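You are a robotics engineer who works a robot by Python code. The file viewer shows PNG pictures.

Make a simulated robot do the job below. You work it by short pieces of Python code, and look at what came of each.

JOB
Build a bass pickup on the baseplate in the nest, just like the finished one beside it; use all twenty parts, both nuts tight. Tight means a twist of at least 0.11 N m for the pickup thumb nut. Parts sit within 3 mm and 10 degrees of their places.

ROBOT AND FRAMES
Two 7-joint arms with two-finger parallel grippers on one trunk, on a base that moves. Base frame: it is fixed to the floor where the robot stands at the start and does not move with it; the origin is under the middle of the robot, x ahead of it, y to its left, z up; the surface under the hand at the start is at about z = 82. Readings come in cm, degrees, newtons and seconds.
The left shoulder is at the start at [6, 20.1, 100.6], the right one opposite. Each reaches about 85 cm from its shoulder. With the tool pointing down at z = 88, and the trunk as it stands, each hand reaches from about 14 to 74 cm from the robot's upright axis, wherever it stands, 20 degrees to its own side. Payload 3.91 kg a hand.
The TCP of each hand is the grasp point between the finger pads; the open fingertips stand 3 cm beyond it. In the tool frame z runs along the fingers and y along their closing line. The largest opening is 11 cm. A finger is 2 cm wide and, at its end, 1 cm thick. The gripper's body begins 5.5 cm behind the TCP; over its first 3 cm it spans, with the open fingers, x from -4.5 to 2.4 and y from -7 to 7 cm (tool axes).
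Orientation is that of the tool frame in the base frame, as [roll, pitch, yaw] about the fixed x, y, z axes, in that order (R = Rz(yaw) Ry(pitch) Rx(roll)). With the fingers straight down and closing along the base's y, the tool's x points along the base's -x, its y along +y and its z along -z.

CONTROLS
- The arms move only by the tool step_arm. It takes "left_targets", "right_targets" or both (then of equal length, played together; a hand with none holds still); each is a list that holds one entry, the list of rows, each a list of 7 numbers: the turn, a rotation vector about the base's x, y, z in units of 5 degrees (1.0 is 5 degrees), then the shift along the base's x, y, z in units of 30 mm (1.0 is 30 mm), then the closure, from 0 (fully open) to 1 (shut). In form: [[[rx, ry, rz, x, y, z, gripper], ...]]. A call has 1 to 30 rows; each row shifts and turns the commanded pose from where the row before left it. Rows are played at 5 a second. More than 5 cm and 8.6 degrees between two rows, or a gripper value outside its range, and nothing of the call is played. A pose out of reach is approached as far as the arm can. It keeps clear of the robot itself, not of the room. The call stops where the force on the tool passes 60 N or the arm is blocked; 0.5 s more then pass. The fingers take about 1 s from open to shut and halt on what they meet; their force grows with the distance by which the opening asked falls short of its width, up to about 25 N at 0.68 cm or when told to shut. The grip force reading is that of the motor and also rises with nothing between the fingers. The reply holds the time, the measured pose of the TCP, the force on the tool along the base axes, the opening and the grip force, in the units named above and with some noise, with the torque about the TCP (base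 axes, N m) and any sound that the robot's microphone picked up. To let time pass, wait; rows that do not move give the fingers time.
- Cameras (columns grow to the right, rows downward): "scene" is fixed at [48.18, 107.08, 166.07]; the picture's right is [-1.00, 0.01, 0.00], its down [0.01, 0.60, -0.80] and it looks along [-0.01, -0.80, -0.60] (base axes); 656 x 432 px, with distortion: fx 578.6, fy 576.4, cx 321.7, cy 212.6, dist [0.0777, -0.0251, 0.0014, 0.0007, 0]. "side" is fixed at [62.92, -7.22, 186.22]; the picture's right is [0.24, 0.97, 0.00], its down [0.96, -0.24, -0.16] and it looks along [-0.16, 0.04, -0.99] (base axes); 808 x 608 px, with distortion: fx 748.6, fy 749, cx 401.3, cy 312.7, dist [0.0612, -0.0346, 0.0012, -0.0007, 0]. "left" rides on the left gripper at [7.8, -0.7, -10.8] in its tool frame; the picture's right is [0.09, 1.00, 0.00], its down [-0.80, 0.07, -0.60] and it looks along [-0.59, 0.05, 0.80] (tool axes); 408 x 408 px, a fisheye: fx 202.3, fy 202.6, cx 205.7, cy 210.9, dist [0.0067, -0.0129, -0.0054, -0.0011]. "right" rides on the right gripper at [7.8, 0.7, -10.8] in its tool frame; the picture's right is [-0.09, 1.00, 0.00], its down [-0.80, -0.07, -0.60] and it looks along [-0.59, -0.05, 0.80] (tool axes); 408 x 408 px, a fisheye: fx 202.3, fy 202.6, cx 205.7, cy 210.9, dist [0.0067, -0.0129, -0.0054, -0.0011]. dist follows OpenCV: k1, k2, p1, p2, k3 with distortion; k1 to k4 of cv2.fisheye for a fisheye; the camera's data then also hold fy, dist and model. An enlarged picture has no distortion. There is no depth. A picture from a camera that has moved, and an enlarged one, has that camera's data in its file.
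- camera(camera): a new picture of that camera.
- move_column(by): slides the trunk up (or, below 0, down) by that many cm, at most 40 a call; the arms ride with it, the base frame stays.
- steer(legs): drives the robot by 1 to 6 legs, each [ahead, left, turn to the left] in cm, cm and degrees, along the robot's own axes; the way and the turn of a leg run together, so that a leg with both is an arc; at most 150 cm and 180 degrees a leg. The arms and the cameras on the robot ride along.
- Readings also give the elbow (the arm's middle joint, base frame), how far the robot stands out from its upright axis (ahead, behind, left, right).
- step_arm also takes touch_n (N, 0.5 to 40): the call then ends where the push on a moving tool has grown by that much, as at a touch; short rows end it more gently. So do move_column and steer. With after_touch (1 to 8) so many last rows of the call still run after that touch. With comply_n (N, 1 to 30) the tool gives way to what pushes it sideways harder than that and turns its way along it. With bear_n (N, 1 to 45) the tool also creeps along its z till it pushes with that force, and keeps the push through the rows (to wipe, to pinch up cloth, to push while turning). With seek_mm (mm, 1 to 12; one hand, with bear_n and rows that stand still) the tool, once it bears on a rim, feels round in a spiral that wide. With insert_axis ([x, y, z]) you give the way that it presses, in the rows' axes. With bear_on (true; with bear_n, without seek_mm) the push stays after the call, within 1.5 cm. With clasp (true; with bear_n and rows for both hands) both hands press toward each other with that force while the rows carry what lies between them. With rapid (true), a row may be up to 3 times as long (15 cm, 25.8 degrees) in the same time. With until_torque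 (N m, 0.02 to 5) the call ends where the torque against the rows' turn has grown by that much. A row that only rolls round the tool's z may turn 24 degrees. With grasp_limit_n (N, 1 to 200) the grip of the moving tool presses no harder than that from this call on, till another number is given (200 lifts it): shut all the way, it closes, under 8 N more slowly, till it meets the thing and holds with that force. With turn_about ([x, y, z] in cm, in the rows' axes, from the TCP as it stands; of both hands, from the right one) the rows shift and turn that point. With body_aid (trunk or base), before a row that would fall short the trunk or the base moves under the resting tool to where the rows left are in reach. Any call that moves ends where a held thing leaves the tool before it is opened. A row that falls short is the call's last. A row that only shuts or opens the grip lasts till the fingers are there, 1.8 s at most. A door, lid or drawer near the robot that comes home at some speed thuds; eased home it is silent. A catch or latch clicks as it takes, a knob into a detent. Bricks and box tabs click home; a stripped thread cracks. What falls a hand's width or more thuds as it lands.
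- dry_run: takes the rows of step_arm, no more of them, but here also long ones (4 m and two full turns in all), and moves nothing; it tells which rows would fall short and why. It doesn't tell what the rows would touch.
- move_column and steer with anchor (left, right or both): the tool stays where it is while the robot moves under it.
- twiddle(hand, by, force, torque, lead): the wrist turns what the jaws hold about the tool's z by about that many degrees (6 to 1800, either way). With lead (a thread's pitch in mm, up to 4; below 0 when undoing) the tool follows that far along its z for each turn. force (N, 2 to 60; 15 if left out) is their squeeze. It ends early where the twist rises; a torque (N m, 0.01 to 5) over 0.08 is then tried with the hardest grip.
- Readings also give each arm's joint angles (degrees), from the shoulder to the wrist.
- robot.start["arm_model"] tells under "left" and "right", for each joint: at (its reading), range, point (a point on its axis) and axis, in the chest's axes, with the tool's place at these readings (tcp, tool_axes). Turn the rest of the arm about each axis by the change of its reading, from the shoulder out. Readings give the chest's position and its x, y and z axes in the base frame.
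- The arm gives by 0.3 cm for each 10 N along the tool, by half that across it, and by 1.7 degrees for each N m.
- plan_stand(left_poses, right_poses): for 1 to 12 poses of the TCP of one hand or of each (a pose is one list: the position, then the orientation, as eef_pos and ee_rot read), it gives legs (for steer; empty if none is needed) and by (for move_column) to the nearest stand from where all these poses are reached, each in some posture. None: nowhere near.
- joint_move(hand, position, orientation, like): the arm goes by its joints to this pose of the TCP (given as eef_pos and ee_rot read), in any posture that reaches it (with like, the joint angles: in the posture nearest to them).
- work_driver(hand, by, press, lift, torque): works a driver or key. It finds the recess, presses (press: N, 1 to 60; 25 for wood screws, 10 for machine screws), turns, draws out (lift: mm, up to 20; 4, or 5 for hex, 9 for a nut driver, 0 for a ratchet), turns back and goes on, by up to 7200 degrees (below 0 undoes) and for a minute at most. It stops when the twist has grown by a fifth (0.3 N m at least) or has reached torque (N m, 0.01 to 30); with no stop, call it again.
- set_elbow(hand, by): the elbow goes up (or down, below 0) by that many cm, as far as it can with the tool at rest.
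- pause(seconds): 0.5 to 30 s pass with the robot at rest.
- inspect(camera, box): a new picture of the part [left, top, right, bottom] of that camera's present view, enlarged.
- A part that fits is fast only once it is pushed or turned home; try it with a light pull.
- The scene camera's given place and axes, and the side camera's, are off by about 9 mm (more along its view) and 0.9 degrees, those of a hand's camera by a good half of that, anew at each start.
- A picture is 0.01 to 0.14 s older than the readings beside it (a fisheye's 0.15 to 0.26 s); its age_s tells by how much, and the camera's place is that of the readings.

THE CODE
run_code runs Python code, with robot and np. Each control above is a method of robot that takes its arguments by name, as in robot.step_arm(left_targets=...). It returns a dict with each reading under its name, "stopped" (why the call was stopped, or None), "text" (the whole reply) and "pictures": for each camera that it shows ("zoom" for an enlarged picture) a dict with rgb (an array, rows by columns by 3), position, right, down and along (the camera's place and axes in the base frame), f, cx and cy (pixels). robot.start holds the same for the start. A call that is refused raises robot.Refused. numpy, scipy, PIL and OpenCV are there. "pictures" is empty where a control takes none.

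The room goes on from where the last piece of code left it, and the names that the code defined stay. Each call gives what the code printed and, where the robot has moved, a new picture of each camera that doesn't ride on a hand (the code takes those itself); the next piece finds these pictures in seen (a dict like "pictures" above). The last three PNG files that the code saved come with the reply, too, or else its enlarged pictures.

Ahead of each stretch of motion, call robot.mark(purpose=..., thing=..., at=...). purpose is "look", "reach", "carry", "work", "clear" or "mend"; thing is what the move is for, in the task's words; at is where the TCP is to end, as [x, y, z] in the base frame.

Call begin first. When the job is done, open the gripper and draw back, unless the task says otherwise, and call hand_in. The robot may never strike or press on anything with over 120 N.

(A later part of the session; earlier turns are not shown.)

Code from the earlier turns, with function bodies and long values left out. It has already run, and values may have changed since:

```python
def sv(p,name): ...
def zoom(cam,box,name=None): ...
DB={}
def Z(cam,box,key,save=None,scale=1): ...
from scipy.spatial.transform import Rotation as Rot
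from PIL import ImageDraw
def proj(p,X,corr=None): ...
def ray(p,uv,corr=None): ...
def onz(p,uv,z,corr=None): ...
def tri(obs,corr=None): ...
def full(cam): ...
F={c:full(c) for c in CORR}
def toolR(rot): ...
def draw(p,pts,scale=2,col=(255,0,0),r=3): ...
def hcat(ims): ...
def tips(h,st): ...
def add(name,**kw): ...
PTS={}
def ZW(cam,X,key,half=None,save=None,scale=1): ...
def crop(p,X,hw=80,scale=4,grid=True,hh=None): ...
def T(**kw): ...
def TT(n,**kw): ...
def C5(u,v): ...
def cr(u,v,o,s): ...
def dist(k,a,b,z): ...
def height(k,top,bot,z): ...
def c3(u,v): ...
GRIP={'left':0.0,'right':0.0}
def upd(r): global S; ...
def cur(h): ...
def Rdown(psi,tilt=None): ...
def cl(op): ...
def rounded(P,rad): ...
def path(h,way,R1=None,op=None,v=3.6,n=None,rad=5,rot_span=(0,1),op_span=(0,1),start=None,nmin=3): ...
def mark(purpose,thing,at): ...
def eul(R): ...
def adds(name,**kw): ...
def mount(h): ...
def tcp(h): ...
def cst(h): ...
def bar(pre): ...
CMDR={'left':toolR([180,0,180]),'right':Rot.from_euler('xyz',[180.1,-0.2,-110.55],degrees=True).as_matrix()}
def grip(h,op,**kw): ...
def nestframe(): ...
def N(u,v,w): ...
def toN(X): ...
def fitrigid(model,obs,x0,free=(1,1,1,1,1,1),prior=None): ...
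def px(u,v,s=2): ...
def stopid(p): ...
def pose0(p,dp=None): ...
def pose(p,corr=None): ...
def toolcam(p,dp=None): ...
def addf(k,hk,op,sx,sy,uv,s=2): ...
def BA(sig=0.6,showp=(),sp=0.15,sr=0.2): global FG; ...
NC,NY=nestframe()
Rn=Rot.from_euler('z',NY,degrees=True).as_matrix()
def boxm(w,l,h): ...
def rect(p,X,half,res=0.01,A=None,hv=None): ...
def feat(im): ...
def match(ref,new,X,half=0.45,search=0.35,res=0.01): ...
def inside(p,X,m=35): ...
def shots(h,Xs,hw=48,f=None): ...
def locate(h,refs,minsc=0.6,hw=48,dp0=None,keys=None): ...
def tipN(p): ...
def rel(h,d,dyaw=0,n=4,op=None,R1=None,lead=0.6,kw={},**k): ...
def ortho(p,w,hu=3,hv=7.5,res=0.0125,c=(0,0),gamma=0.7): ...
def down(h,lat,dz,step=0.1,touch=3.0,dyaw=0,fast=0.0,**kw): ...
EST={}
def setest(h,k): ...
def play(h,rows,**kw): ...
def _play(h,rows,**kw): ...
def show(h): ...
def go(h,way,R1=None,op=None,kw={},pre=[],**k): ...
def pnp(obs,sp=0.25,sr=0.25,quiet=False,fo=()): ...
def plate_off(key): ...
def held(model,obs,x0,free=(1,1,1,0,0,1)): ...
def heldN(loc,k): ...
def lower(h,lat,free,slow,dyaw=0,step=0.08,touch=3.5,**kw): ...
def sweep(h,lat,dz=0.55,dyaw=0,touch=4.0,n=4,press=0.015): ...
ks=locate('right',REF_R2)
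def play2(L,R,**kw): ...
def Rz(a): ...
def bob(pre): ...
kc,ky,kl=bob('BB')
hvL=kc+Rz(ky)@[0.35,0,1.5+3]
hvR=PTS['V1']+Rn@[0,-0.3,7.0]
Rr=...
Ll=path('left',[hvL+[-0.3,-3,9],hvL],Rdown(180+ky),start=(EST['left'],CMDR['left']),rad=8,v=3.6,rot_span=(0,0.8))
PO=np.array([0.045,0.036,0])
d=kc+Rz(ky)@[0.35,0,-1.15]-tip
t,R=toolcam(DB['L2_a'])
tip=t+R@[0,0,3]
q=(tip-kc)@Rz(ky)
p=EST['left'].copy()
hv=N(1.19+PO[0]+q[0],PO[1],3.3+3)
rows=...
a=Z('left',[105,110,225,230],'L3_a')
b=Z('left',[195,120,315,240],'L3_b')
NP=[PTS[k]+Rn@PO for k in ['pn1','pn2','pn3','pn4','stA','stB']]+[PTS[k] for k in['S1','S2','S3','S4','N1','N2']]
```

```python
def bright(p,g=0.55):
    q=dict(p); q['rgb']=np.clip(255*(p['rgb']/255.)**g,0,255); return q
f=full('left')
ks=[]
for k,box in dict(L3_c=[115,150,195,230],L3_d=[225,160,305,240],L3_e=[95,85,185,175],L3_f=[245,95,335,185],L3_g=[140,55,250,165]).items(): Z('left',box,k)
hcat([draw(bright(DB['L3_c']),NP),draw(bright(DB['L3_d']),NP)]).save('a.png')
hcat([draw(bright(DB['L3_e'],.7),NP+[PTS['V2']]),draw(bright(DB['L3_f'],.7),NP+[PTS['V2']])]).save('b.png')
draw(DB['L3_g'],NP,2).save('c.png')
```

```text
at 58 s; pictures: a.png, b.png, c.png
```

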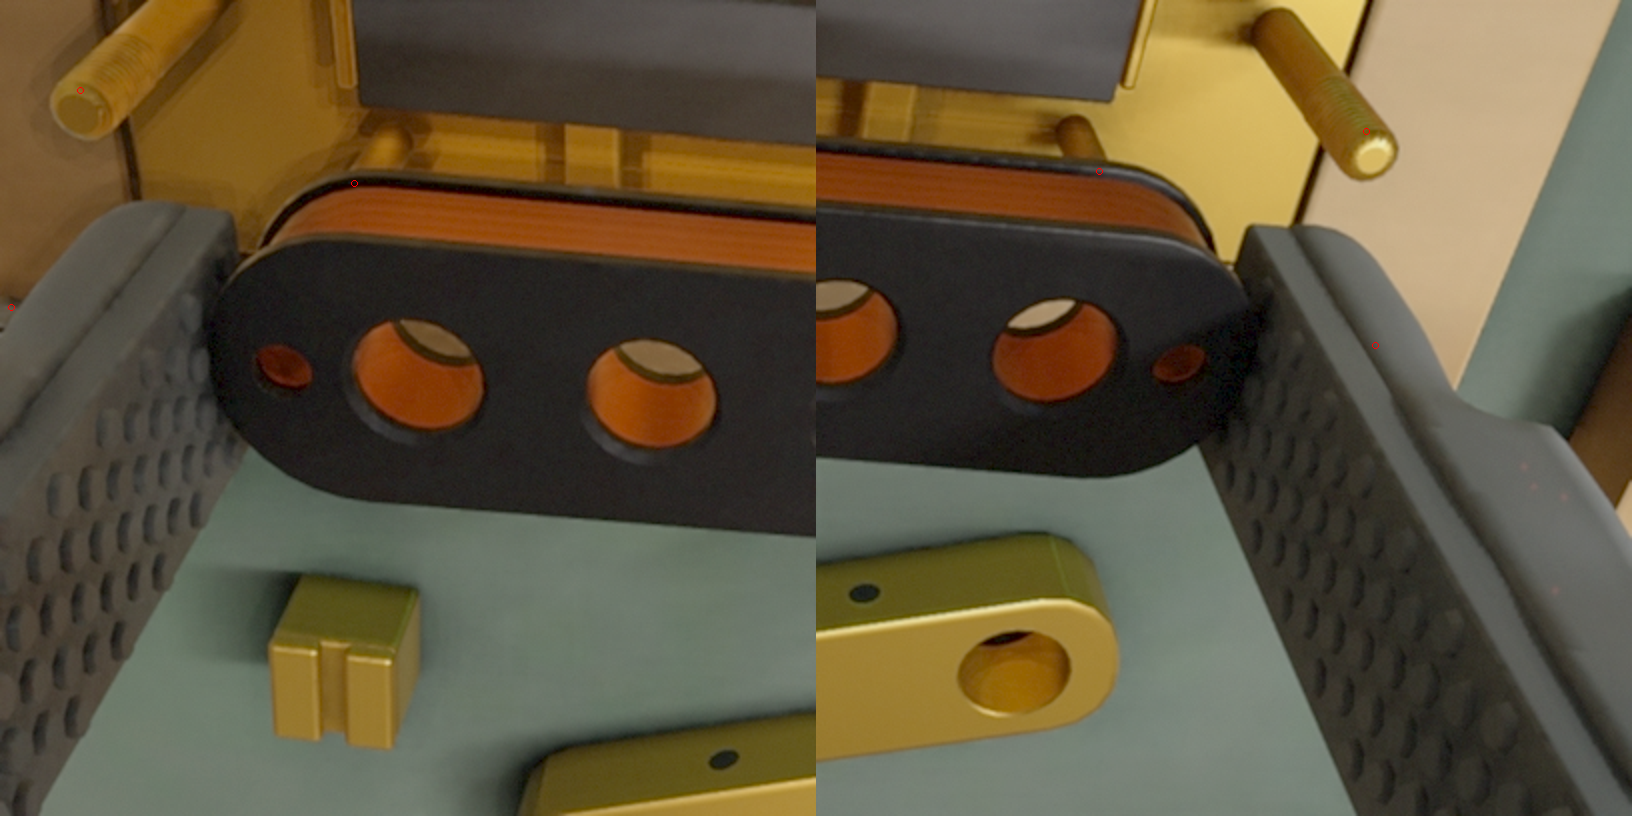

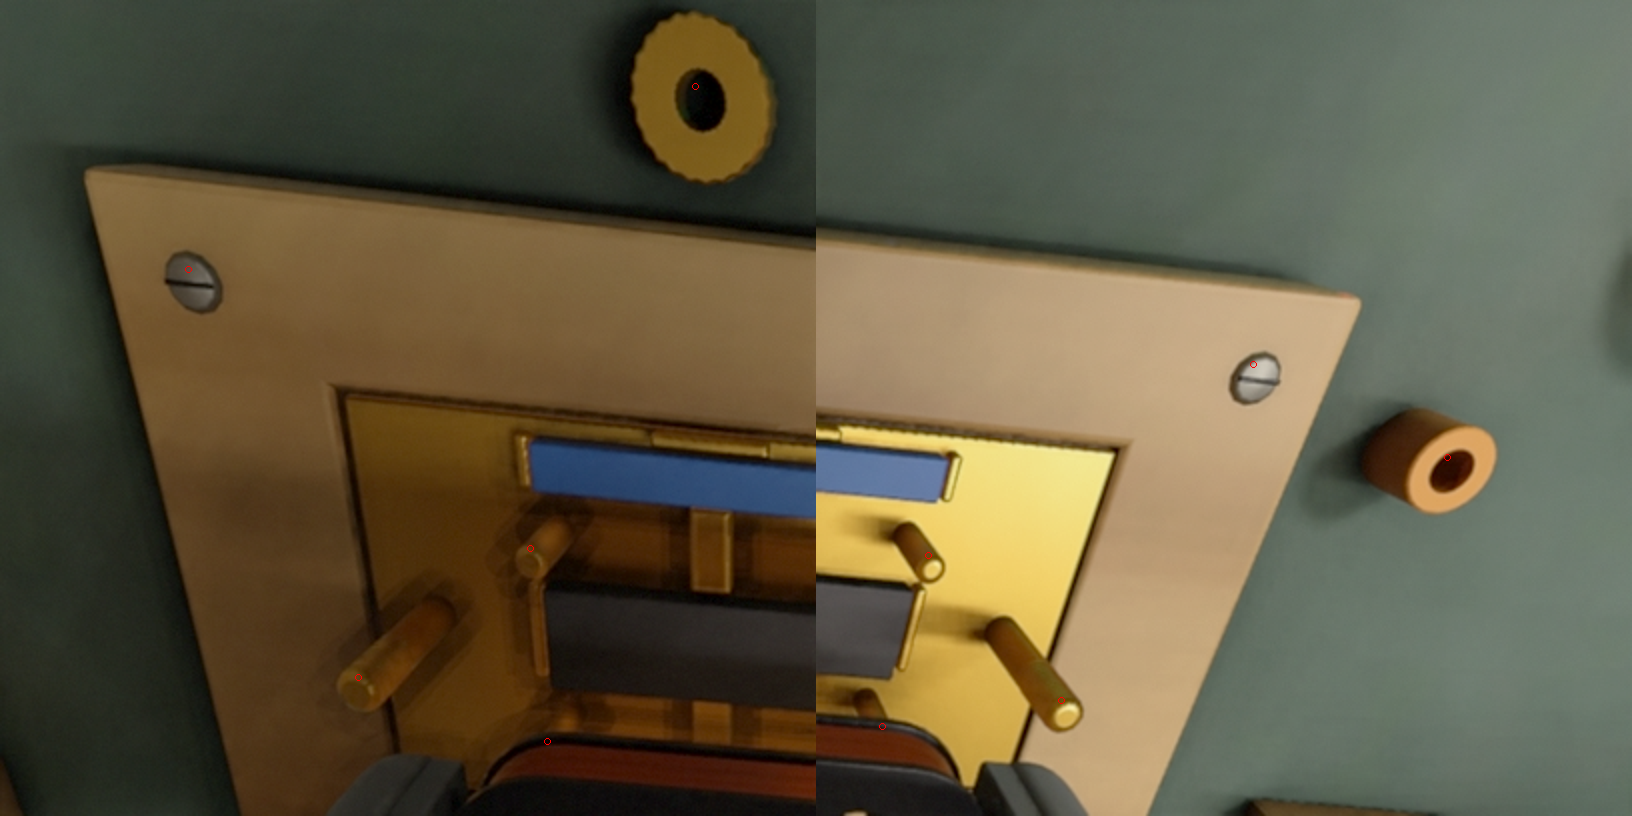

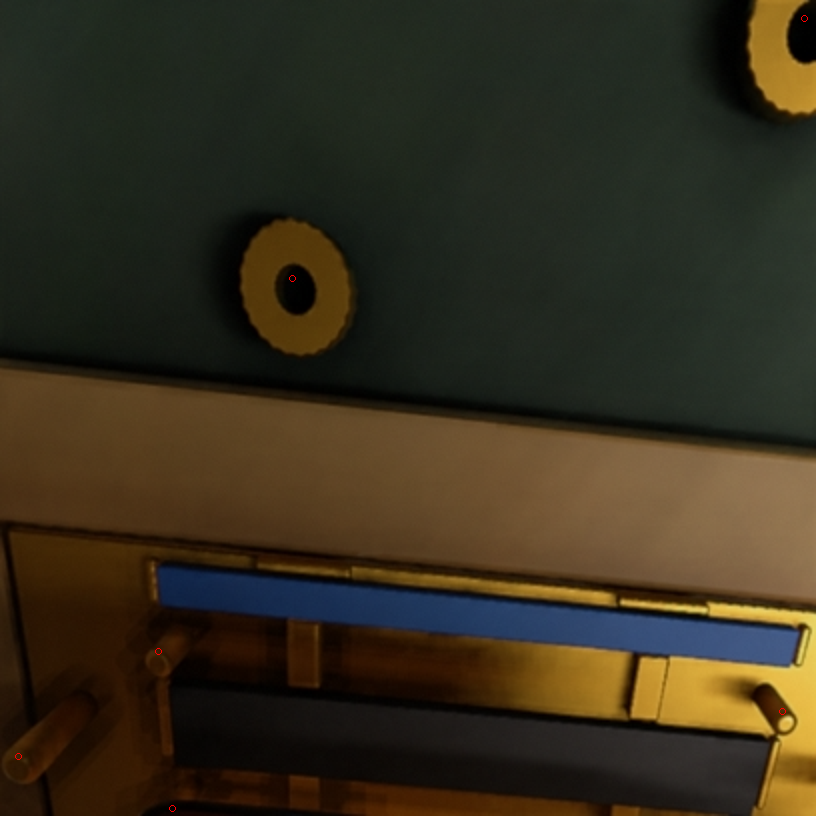

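```python
def PP(n): return PTS[n]+(Rn@PO if n[:2] in('pn','st') or n in('c1','c2','c3','c4') else 0)
pnp([(PP(n),k,px(*uv)) for n,k,uv in [('stA','L3_c',(78,113)),('stB','L3_d',(558,157)),('S1','L3_e',(192,283)),('N1','L3_e',(700,100)),('stA','L3_e',(356,693)),('pn1','L3_e',(529,565)),('S2','L3_f',(440,379)),('V2','L3_f',(635,471)),('pn3','L3_f',(117,569)),('stB','L3_f',(251,715)),('N1','L3_g',(295,289))]])
print(tipN(DB['L3_c']))
BOB={'1':(0,-4.6,0),'2':(0,4.6,0)}
HK=held(BOB,[('1','L3_c',px(283,371)),('2','L3_d',px(364,368))],[*N(1.2,0,4.3),0,0,NY]); print(heldN(HK,'L3_c'))
def circ(c,r,n=40): a=np.linspace(0,2*np.pi,n); return np.array(c)+np.stack([r*np.cos(a),r*np.sin(a),0*a],1)
def stadium(r,L,z):
    a=np.linspace(0,np.pi,20); A=np.stack([r*np.cos(a),L+r*np.sin(a),0*a+z],1); return np.vstack([A,A*[-1,-1,1],A[:1]])
BOBW=[stadium(1.15,4.04,0),stadium(1.15,4.04,-1.35),circ((0,-4.6,0),.215),circ((0,4.6,0),.215)]+[circ((0,v,z),.49) for v in(-3.6,-1.8,0,1.8,3.6) for z in(-0.05,-1.35)]
def wire(p,curves,t,R,scale=2,g=0.55,col=(0,255,255)):
    im=draw(bright(p,g),[],scale); dr=ImageDraw.Draw(im)
    for c in curves:
        uv=(proj(p,t+np.array(c)@R.T)+0.5)*scale-0.5; dr.line([tuple(q) for q in uv],fill=col,width=1)
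    return im
def hw(loc,k):
    t,R=toolcam(DB[k]); return t+R@loc[0],R@loc[1]
hcat([wire(DB[k],BOBW,*hw(HK,k)) for k in('L3_c','L3_d')]).save('a.png')
hcat([wire(DB[k],BOBW,kc,Rz(ky)) for k in('L2_a','L2_b')]).save('b.png')
```

```text
pnp n 11 err [0.5 1.1 2.3 1.  0.6 1.4 1.2 0.6 0.6 0.2 0.7] dp [0.1  0.32 0.11] [-0.02 -0.09 -0.16]
(array([1.62878704, 0.15830717, 2.99414822]), array([ 1.79804194e+02, -1.72016818e-01, -1.76015067e+02]))
held: in tool [ 0.205 -0.01   1.877] err 0.0 world [ 53.   -11.68  87.58   0.     0.     3.79]
(array([1.42711187, 0.14343021, 4.11764434]), array([-1.16475391e-18,  0.00000000e+00, -2.74619301e-03]))
at 58 s; pictures: a.png, b.png
```

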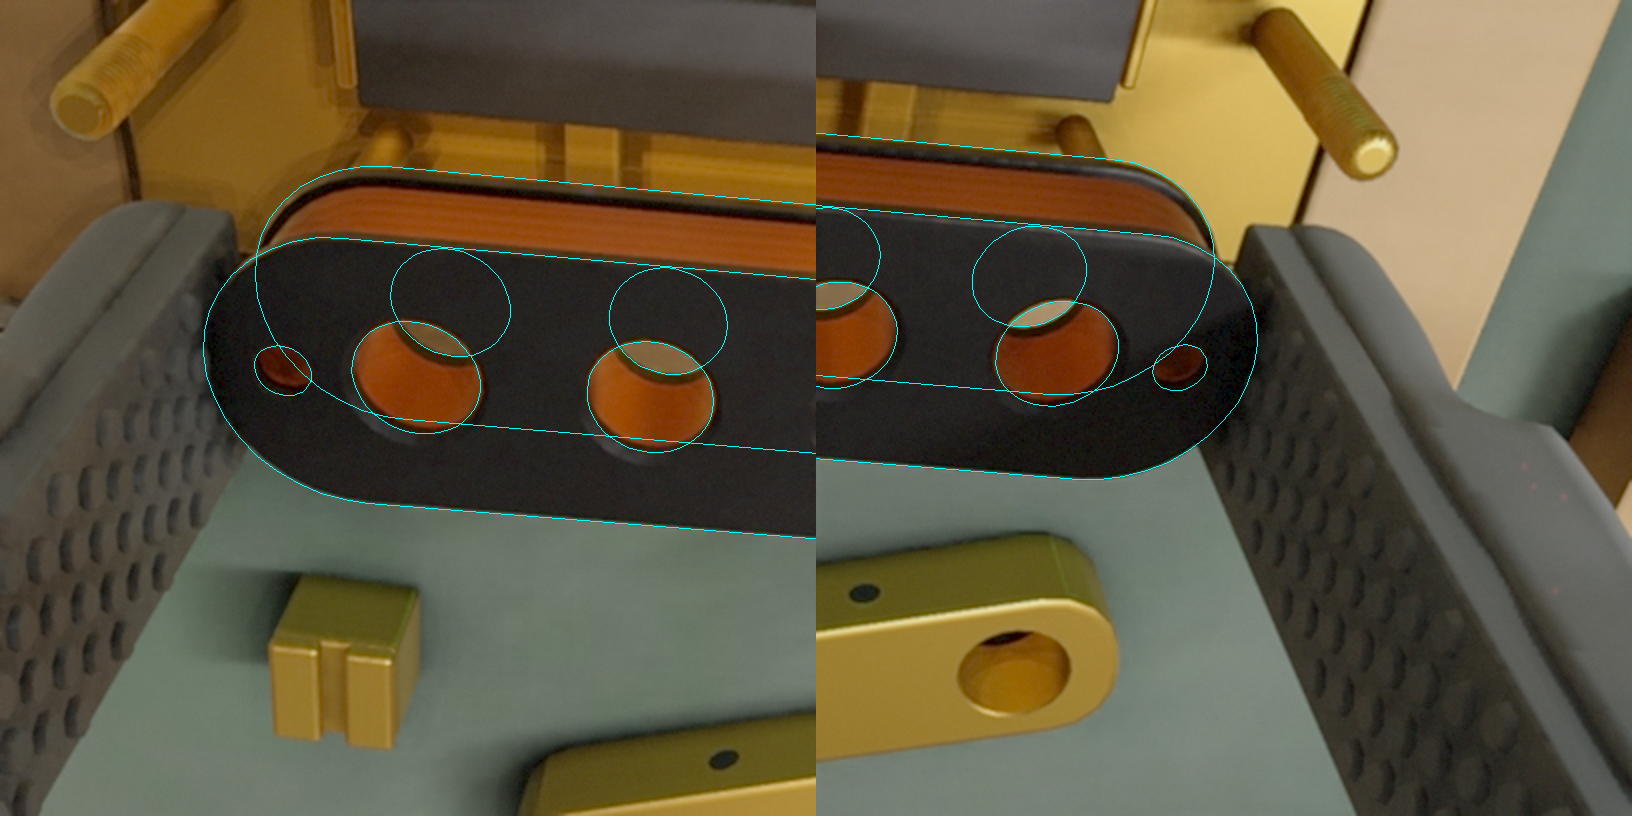

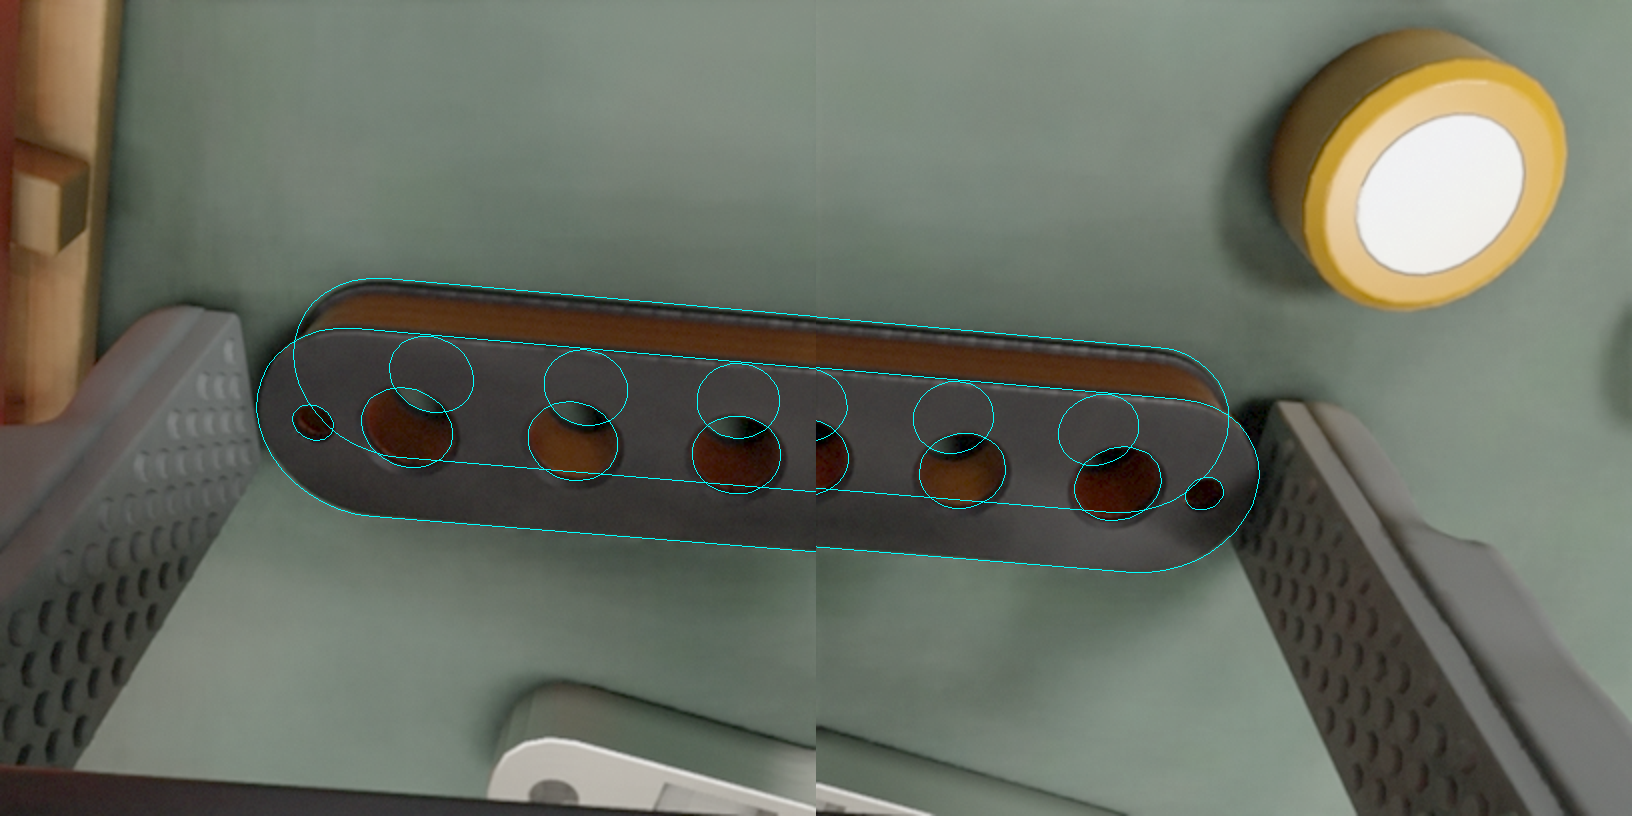

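```python
c,ang=heldN(HK,'L3_c')
REF_L=[(PTS['S1'],'L3_e',.45),(PTS['S2'],'L3_f',.45),(PTS['N1'],'L3_e',.5),(PTS['V2'],'L3_f',.35),(N(-4.27,-9.27,0),'L3_e',.4),(N(-4.27,9.27,0),'L3_f',.4)]
lower('left',Rn@[0.8*(1.19+PO[0]-c[0]),0.75*(PO[1]-c[1]),0],c[2]-1.33-1.55,1.4,step=0.11,touch=4.5)
ks=locate('left',REF_L); print(tipN(DB[ks[0]]),heldN(HK,ks[0]))
a=Z('left',[105,110,225,230],'L4_a');b=Z('left',[195,120,315,240],'L4_b')
hcat([wire(DB[k],BOBW[2:4],*hw(HK,k)) for k in('L4_a','L4_b')]).save('a.png')
```

```text
left t 60.3 pos [53.09, -11.75, 87.95] rot [-179.9, -0.2, -176.1] F [0.0, -1.3, 0.1] Tq [-0.03, -0.03, -0.02] open 10.29 gf 22.1 | stopped in row 10 (left hand): the force on the tool changed by as much as  []
pnp n 6 err [0.1 0.  0.2 0.1 0.1 0.1] dp [-0.08  0.03  0.01] [-0.15  0.03 -0.03]
scores [0.96, 0.99, 0.97, 0.97, 0.97, 0.98]
(array([1.44661521, 0.12194253, 1.53979403]), array([-1.79878195e+02, -1.85867659e-02, -1.76059831e+02])) (array([1.24190451, 0.11344005, 2.66280738]), array([-0.31708437, -0.15451496, -0.04655352]))
at 60 s; pictures: scene, side, a.png
```

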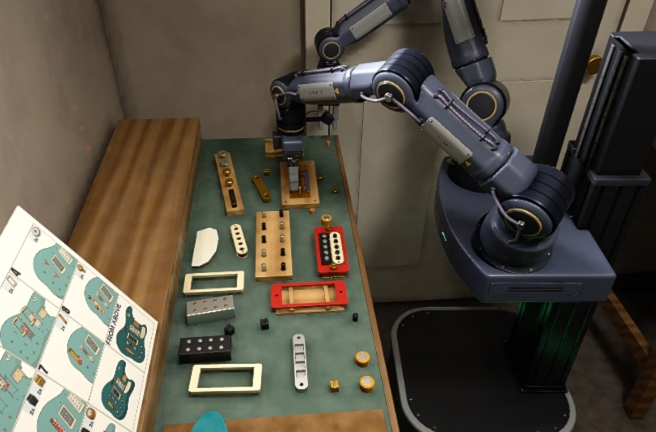

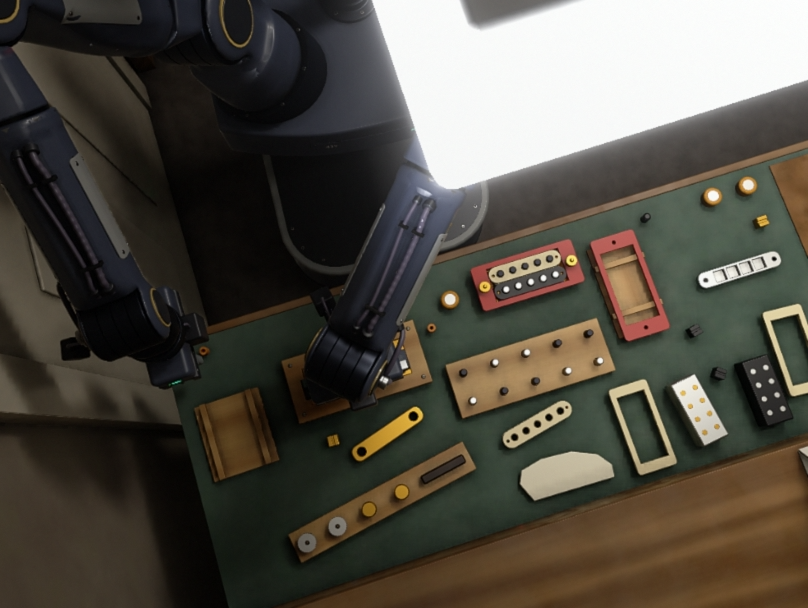

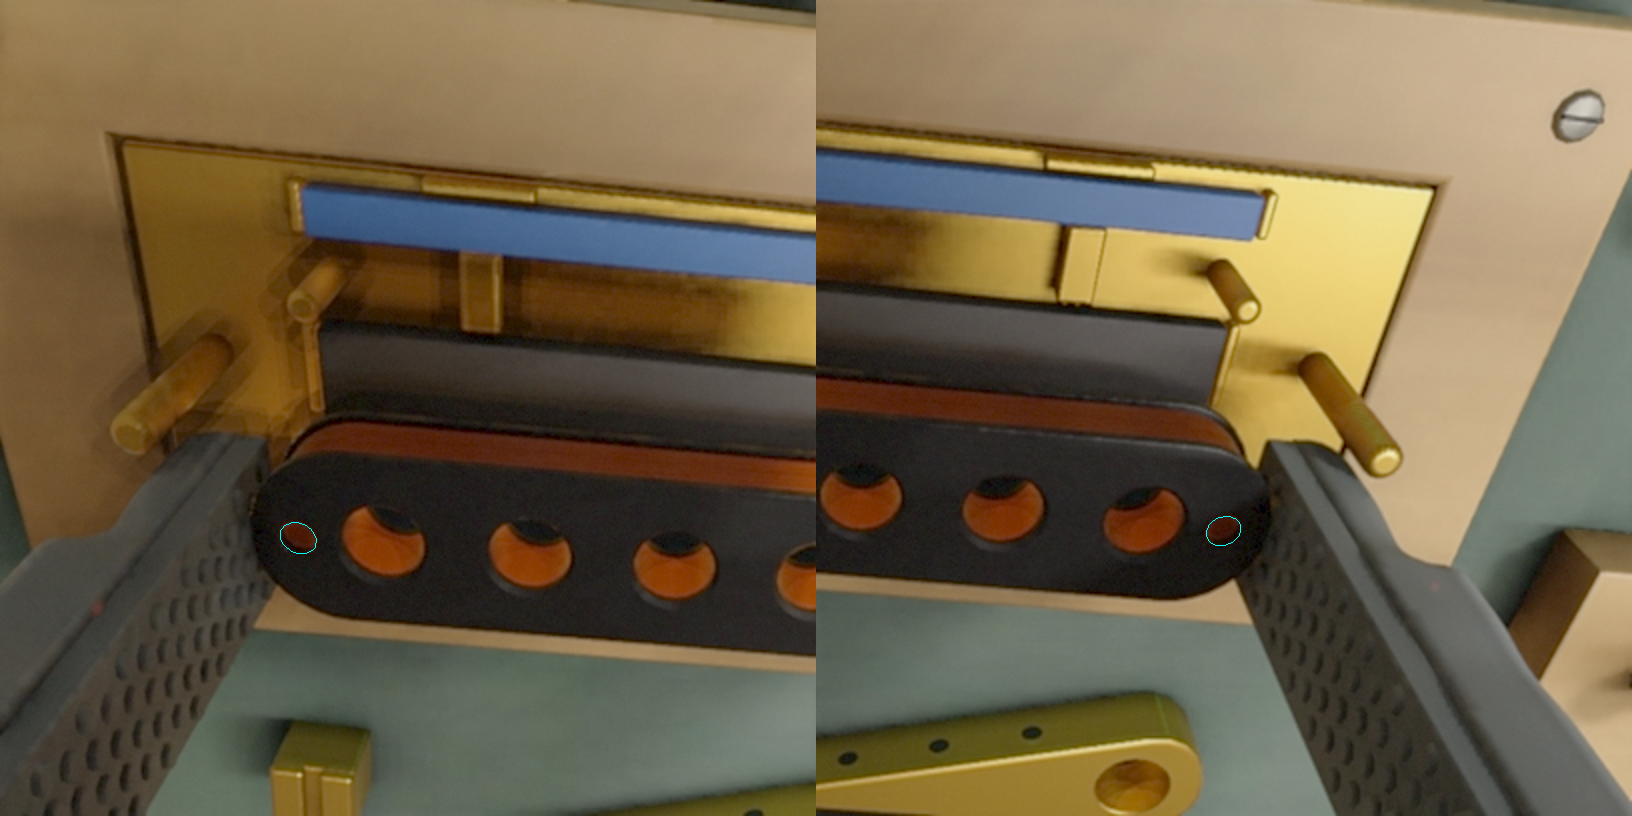

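```python
def sweep(h,lat,dz=0.55,dyaw=0,touch=4.0,n=4,press=0.015,step=0.07):
    g=GRIP[h]; m=int(np.ceil(dz/step))
    return play(h,[[0,0,dyaw/5/n,lat[0]/3/n,lat[1]/3/n,-press/3,g]]*n+[[0,0,0,0,0,-dz/m/3,g]]*m,touch_n=touch)
sweep('left',Rn@[-0.005,-0.085,0],dz=1.25,step=0.11,touch=5,n=3)
ks=locate('left',REF_L); print(tipN(DB[ks[0]]),heldN(HK,ks[0]))
a=Z('left',[105,110,225,230],'L4_a');b=Z('left',[195,120,315,240],'L4_b')
hcat([wire(DB[k],BOBW[2:4],*hw(HK,k)) for k in('L4_a','L4_b')]).save('a.png')
```

```text
left t 64.0 pos [53.08, -11.67, 86.97] rot [-179.9, -0.2, -176.0] F [-0.3, -0.3, -0.2] Tq [-0.02, 0.07, -0.03] open 10.29 gf 22.0 | stopped in row 15 (left hand): the force on the tool changed by as much as  []
pnp n 6 err [0.1 0.  0.2 0.  0.2 0.1] dp [0.   0.05 0.01] [-0.2   0.01 -0.07]
scores [0.97, 0.99, 0.98, 0.97, 0.97, 0.98]
(array([1.43905166, 0.10211835, 0.67131439]), array([-1.79824274e+02,  5.30555063e-02, -1.76046859e+02])) (array([1.23293585, 0.09462236, 1.79407786]), array([-0.37076104, -0.22634063, -0.03342027]))
at 64 s; pictures: scene, side, a.png
```

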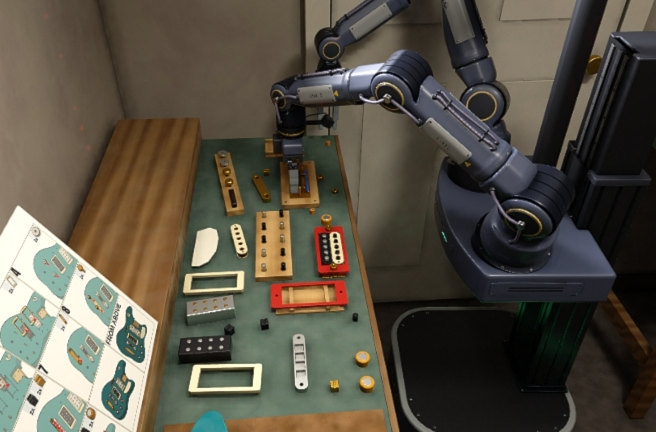

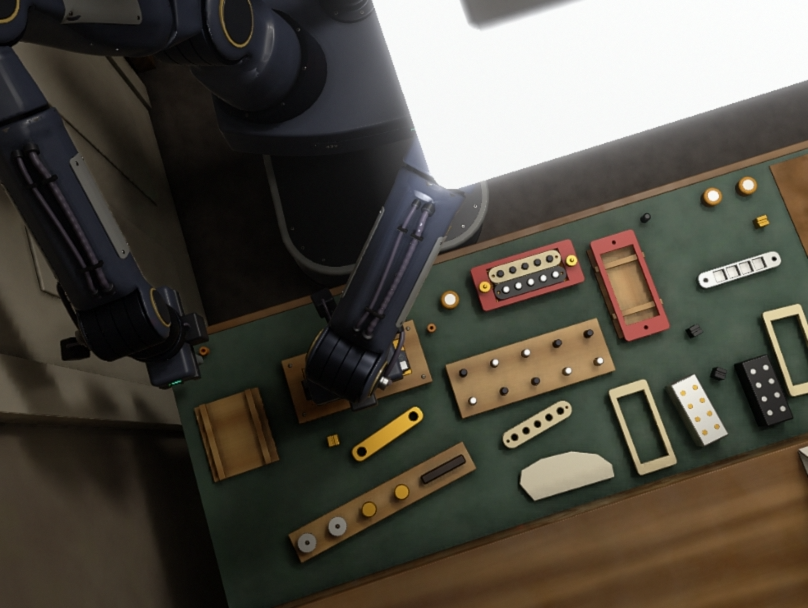

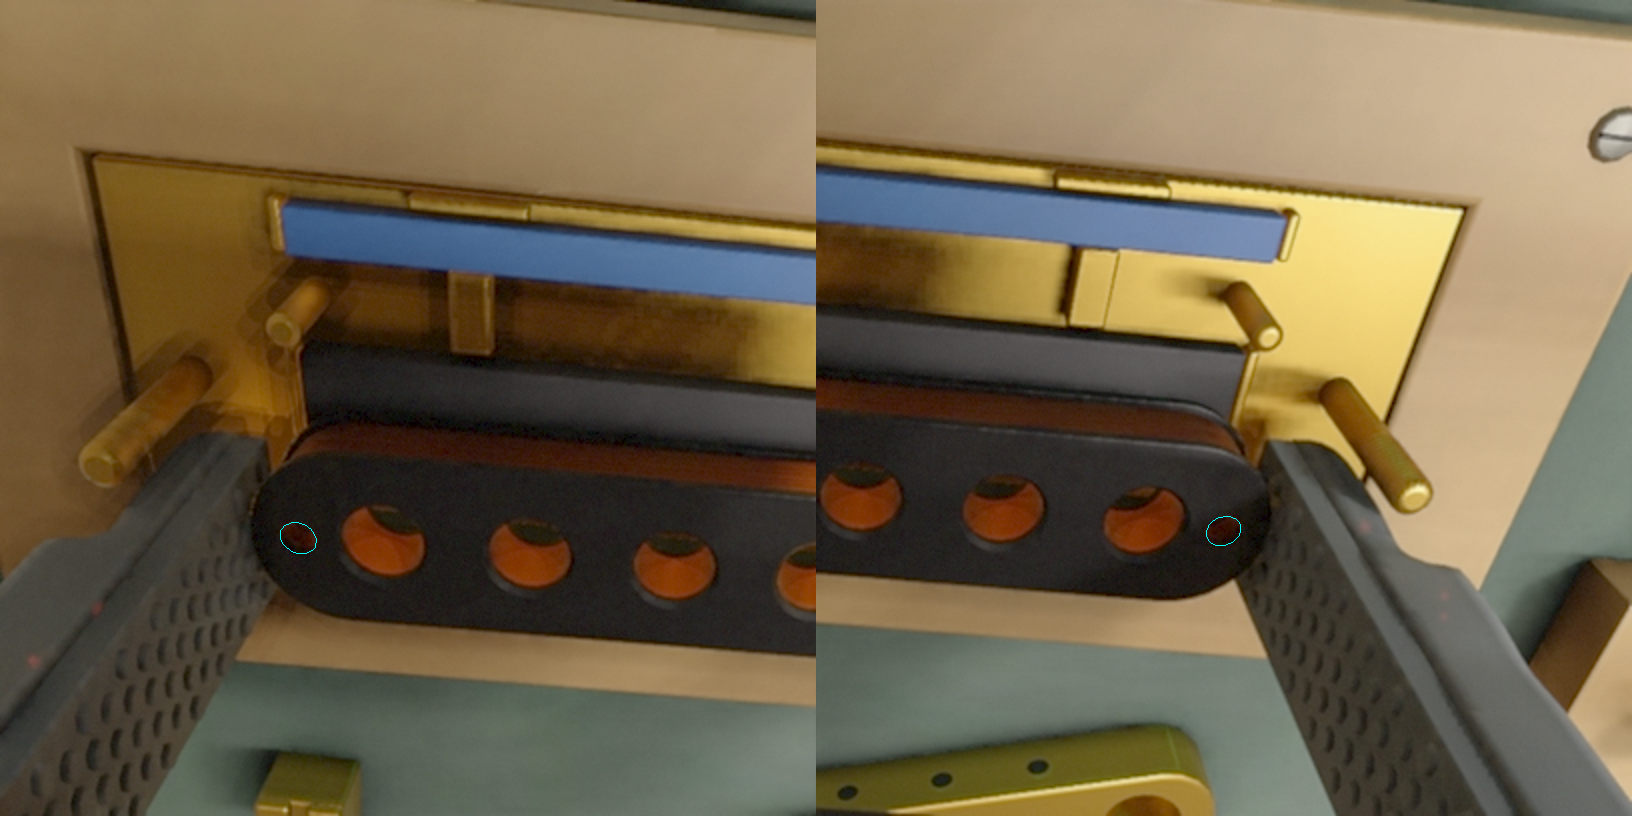

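```python
print('board corner',onz(F['side'],(462,443),83.4),onz(F['side'],(476,468),83.4),'guard',onz(F['side'],(520,478),82.5),onz(F['side'],(535,462),82.5))
setest('left',ks[0]); p=EST['left'].copy()
cc,cy,_=bob('CB')
mark('clear','black bobbin',p+[0,0,3.5])
grip('left',11)
hv=cc+Rz(cy)@[-0.4,0,1.5+3]
mark('reach','cream bobbin',cc+Rz(cy)@[-0.4,0,1.85])
go('left',[p+[0.15,0,4.2],[hv[0],hv[1],p[2]+4.2],hv],Rdown(180+cy),rad=3,v=3.4,rot_span=(0.25,0.85))
a=Z('left',[105,120,225,240],'L5_a');b=Z('left',[195,120,315,240],'L5_b')
Q=[PTS[k] for k in('CB1','CB2','P5','P6','P7','P8','P9')]
hcat([draw(a,Q),draw(b,Q)]).save('a.png')
ZW('side',NC,'S18'); ortho(DB['S18'],1.8,res=0.0125).save('b.png'); print(plate_off('S18'))
```

```text
board corner [64.38485678 -0.3339878  83.4       ] [67.99123069  0.65325589 83.4       ] guard [70.68005333  6.11515572 82.5       ] [69.13198906  8.63150406 82.5       ]
left t 64.7 pos [53.25, -11.79, 87.13] rot [-179.9, -0.3, -176.0] F [-0.84, -0.42, 0.05] Tq [0.0, 0.01, -0.03] open 11.0 gf 0.1 |  []
left t 67.9 pos [63.95, 10.04, 87.98] rot [-179.9, 0.1, -164.5] F [-0.5, -0.1, 0.4] Tq [0.02, 0.0, 0.03] open 11.0 gf 0.0 |  []
[[0.045 0.036 0.975]
 [0.022 0.046 0.985]
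 [0.04  0.035 0.977]
 [0.03  0.031 0.749]
 [0.025 0.043 0.979]
 [0.006 0.051 0.763]]
at 68 s; pictures: scene, side, a.png, b.png
```

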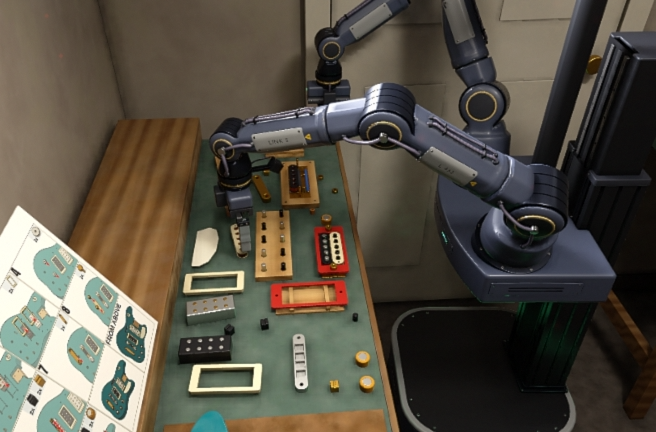

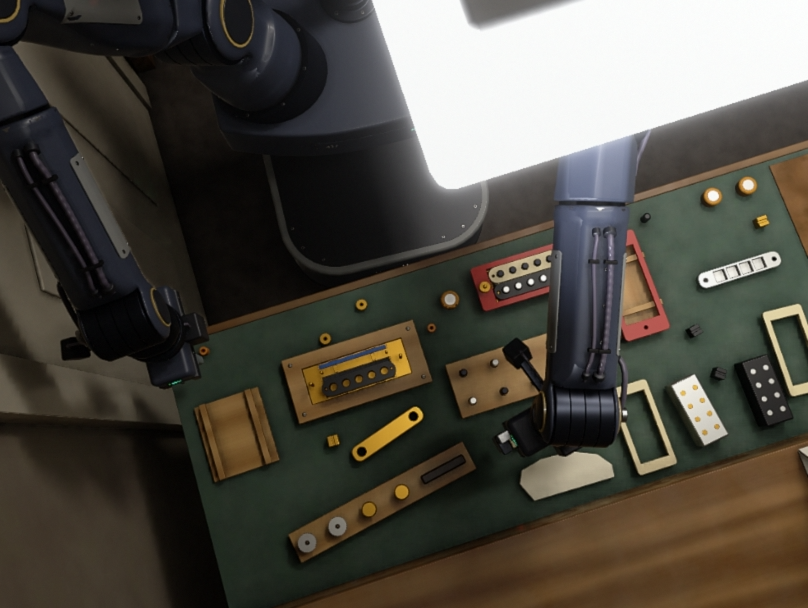

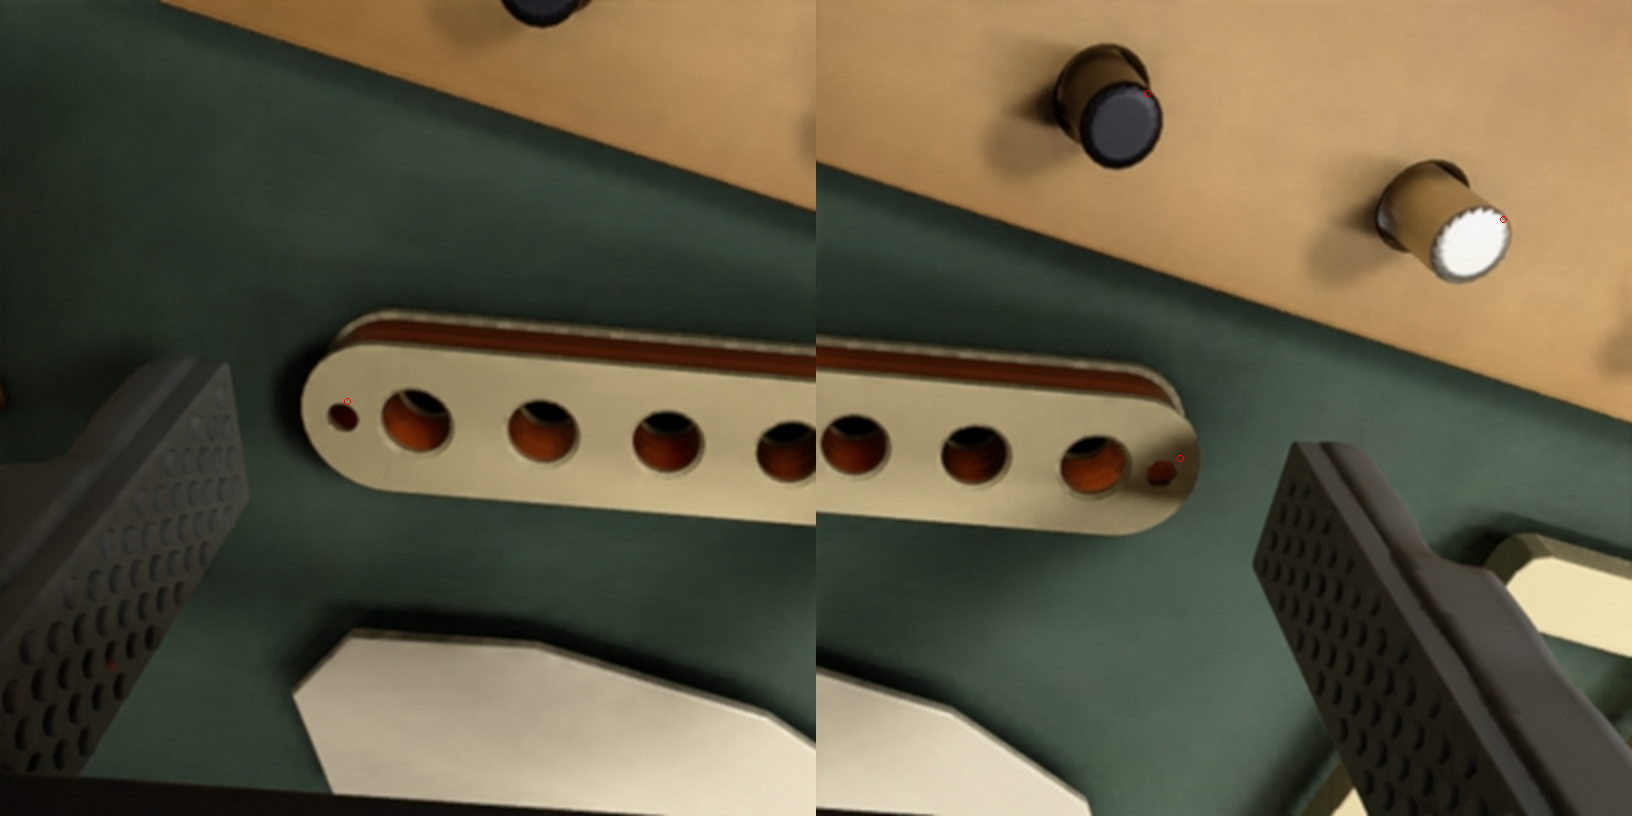

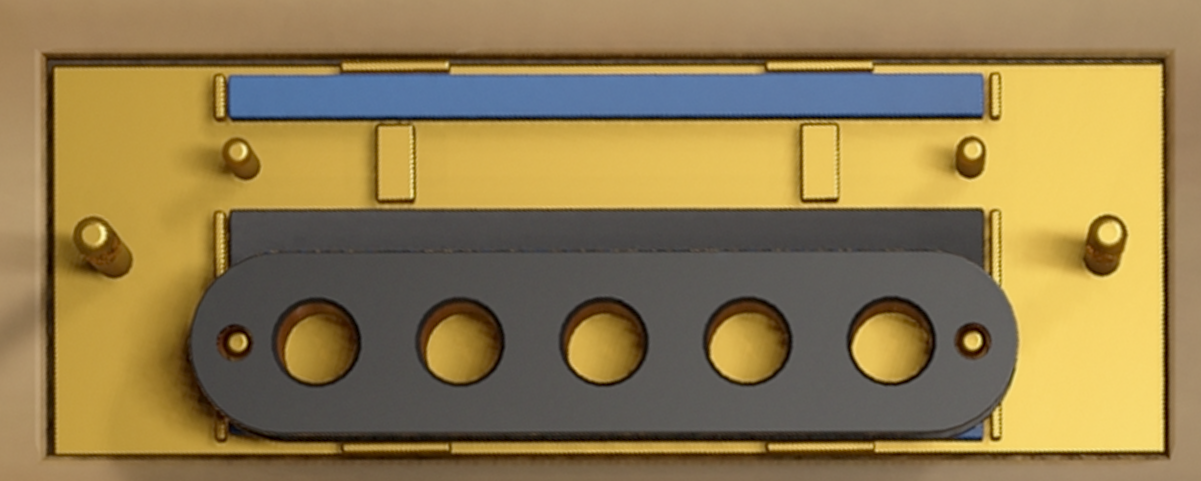

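```python
PO=np.array([0.033,0.04,0])
pnp([(PTS['CB1'],'L5_a',px(343,417)),(PTS['CB2'],'L5_b',px(345,472)),(PTS['P7'],'L5_b',px(305,125)),(PTS['P8'],'L5_b',px(654,245))],sp=0.4)
t,R=toolcam(DB['L5_a']); tip=t+R@[0,0,3]; print((tip-cc)@Rz(cy),eul(R)); setest('left','L5_a')
d=cc+Rz(cy)@[-0.42,0,-1.1]-tip; print(d)
rel('left',d*[0.85,0.85,0.97],n=5,lead=0.35)
a=Z('left',[105,120,225,240],'L6_a');b=Z('left',[195,120,315,240],'L6_b')
hcat([draw(a,Q),draw(b,Q)]).save('a.png')
```

```text
pnp n 4 err [0.2 0.2 0.5 0.3] dp [-0.06 -0.14 -0.05] [-0.45  0.07  0.23]
[-0.52143187  0.12838874  1.68483511] [-179.8494928     0.4481139  -164.58244084]
[ 0.13221625 -0.0963896  -2.78483511]
left t 69.2 pos [64.27, 9.99, 85.31] rot [-179.9, 0.1, -164.5] F [-0.2, 0.4, -0.3] Tq [0.0, 0.02, -0.01] open 11.0 gf 0.2 |  []
at 69 s; pictures: scene, side, a.png
```

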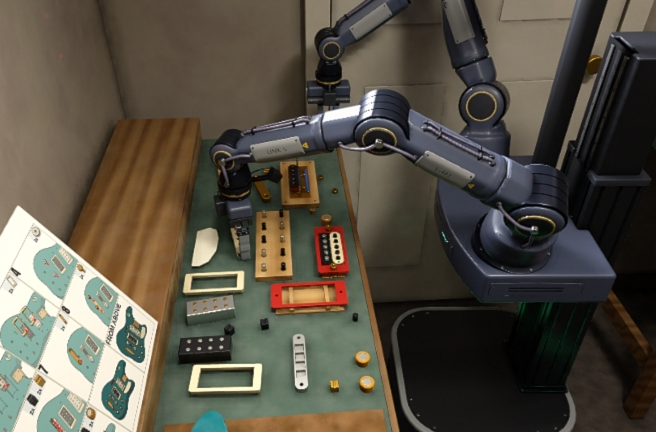

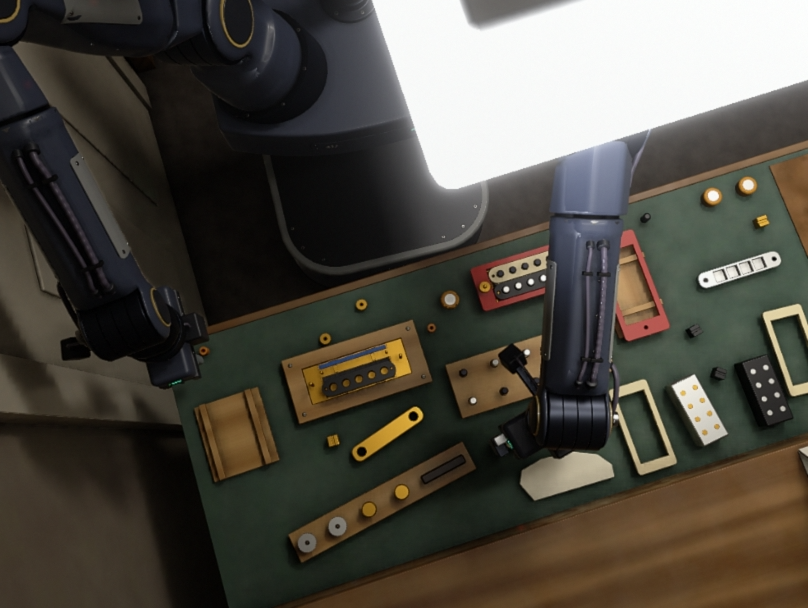

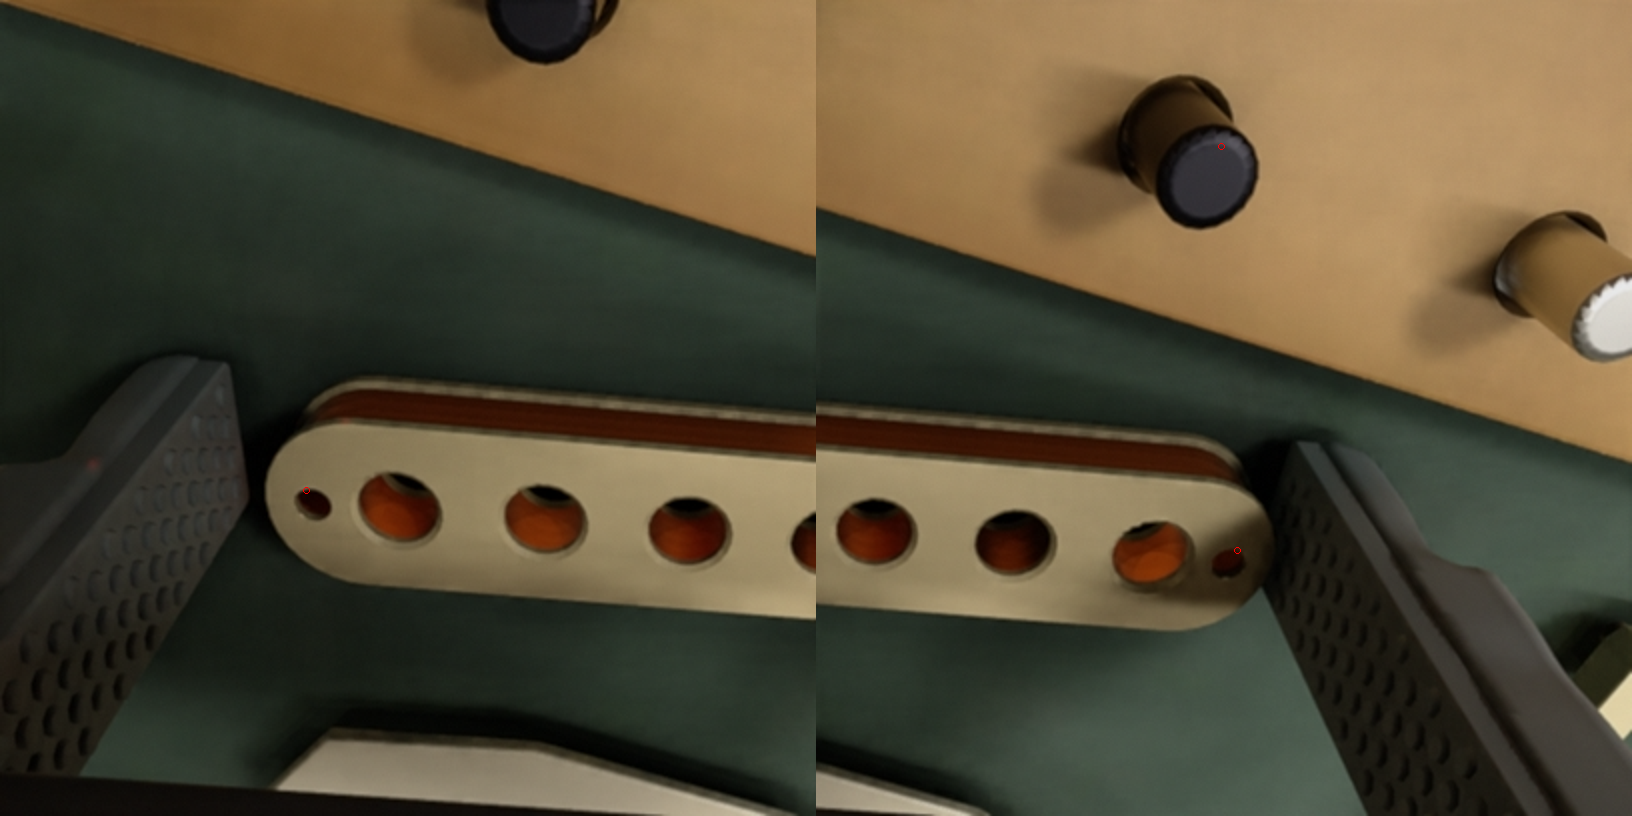

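```python
pnp([(PTS['CB1'],'L6_a',px(313,504)),(PTS['CB2'],'L6_b',px(413,563)),(PTS['P7'],'L6_b',px(392,179))],sp=0.4)
t,R=toolcam(DB['L6_a']); tip=t+R@[0,0,3]; q=(tip-cc)@Rz(cy); print(q,eul(R)); setest('left','L6_a')
assert -0.6<q[0]<-0.2 and -1.33<q[2]<-0.85
grip('left',0,grasp_limit_n=22)
p=EST['left'].copy(); hv=N(-1.19+PO[0]+q[0],PO[1],3.2+3)
mark('carry','cream bobbin',N(-1.19+PO[0]+q[0],PO[1],0.65+3))
go('left',[p+[0,0,6.0],[hv[0],hv[1],p[2]+6.3],hv],Rdown(180+NY),rad=4,v=3.5,rot_span=(0.15,0.8))
ks=locate('left',REF_L); print(tipN(DB[ks[0]]))
for k,box in dict(L7_c=[115,150,195,230],L7_d=[225,160,305,240]).items(): Z('left',box,k)
NP=[PP(k) for k in['pn1','pn3','stA','stB']]
hcat([draw(DB['L7_c'],NP),draw(DB['L7_d'],NP)]).save('a.png')
```

```text
pnp n 3 err [0.3 0.6 0.5] dp [-0.02 -0.19  0.04] [-0.34 -0.08  0.16]
[-0.3272176  -0.19433123 -1.0308481 ] [-179.81686644    0.50828076 -164.53445145]
left t 70.2 pos [64.29, 9.98, 85.33] rot [180.0, 0.0, -164.5] F [0.02, 0.16, -0.02] Tq [-0.01, 0.0, 0.0] open 10.27 gf 21.5 |  []
left t 73.4 pos [50.19, -11.84, 89.11] rot [-180.0, -0.1, -176.3] F [0.3, 0.4, 0.5] Tq [0.0, 0.03, 0.01] open 10.27 gf 20.6 |  []
pnp n 6 err [0.5 0.1 0.3 0.2 0.8 0.3] dp [0.01 0.02 0.05] [-0.1  -0.01  0.15]
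scores [0.87, 0.94, 0.94, 0.97, 0.8, 0.92]
(array([-1.44436225,  0.11428417,  3.04084491]), array([-1.79908554e+02,  7.02620495e-02, -1.76292782e+02]))
at 73 s; pictures: scene, side, a.png
```

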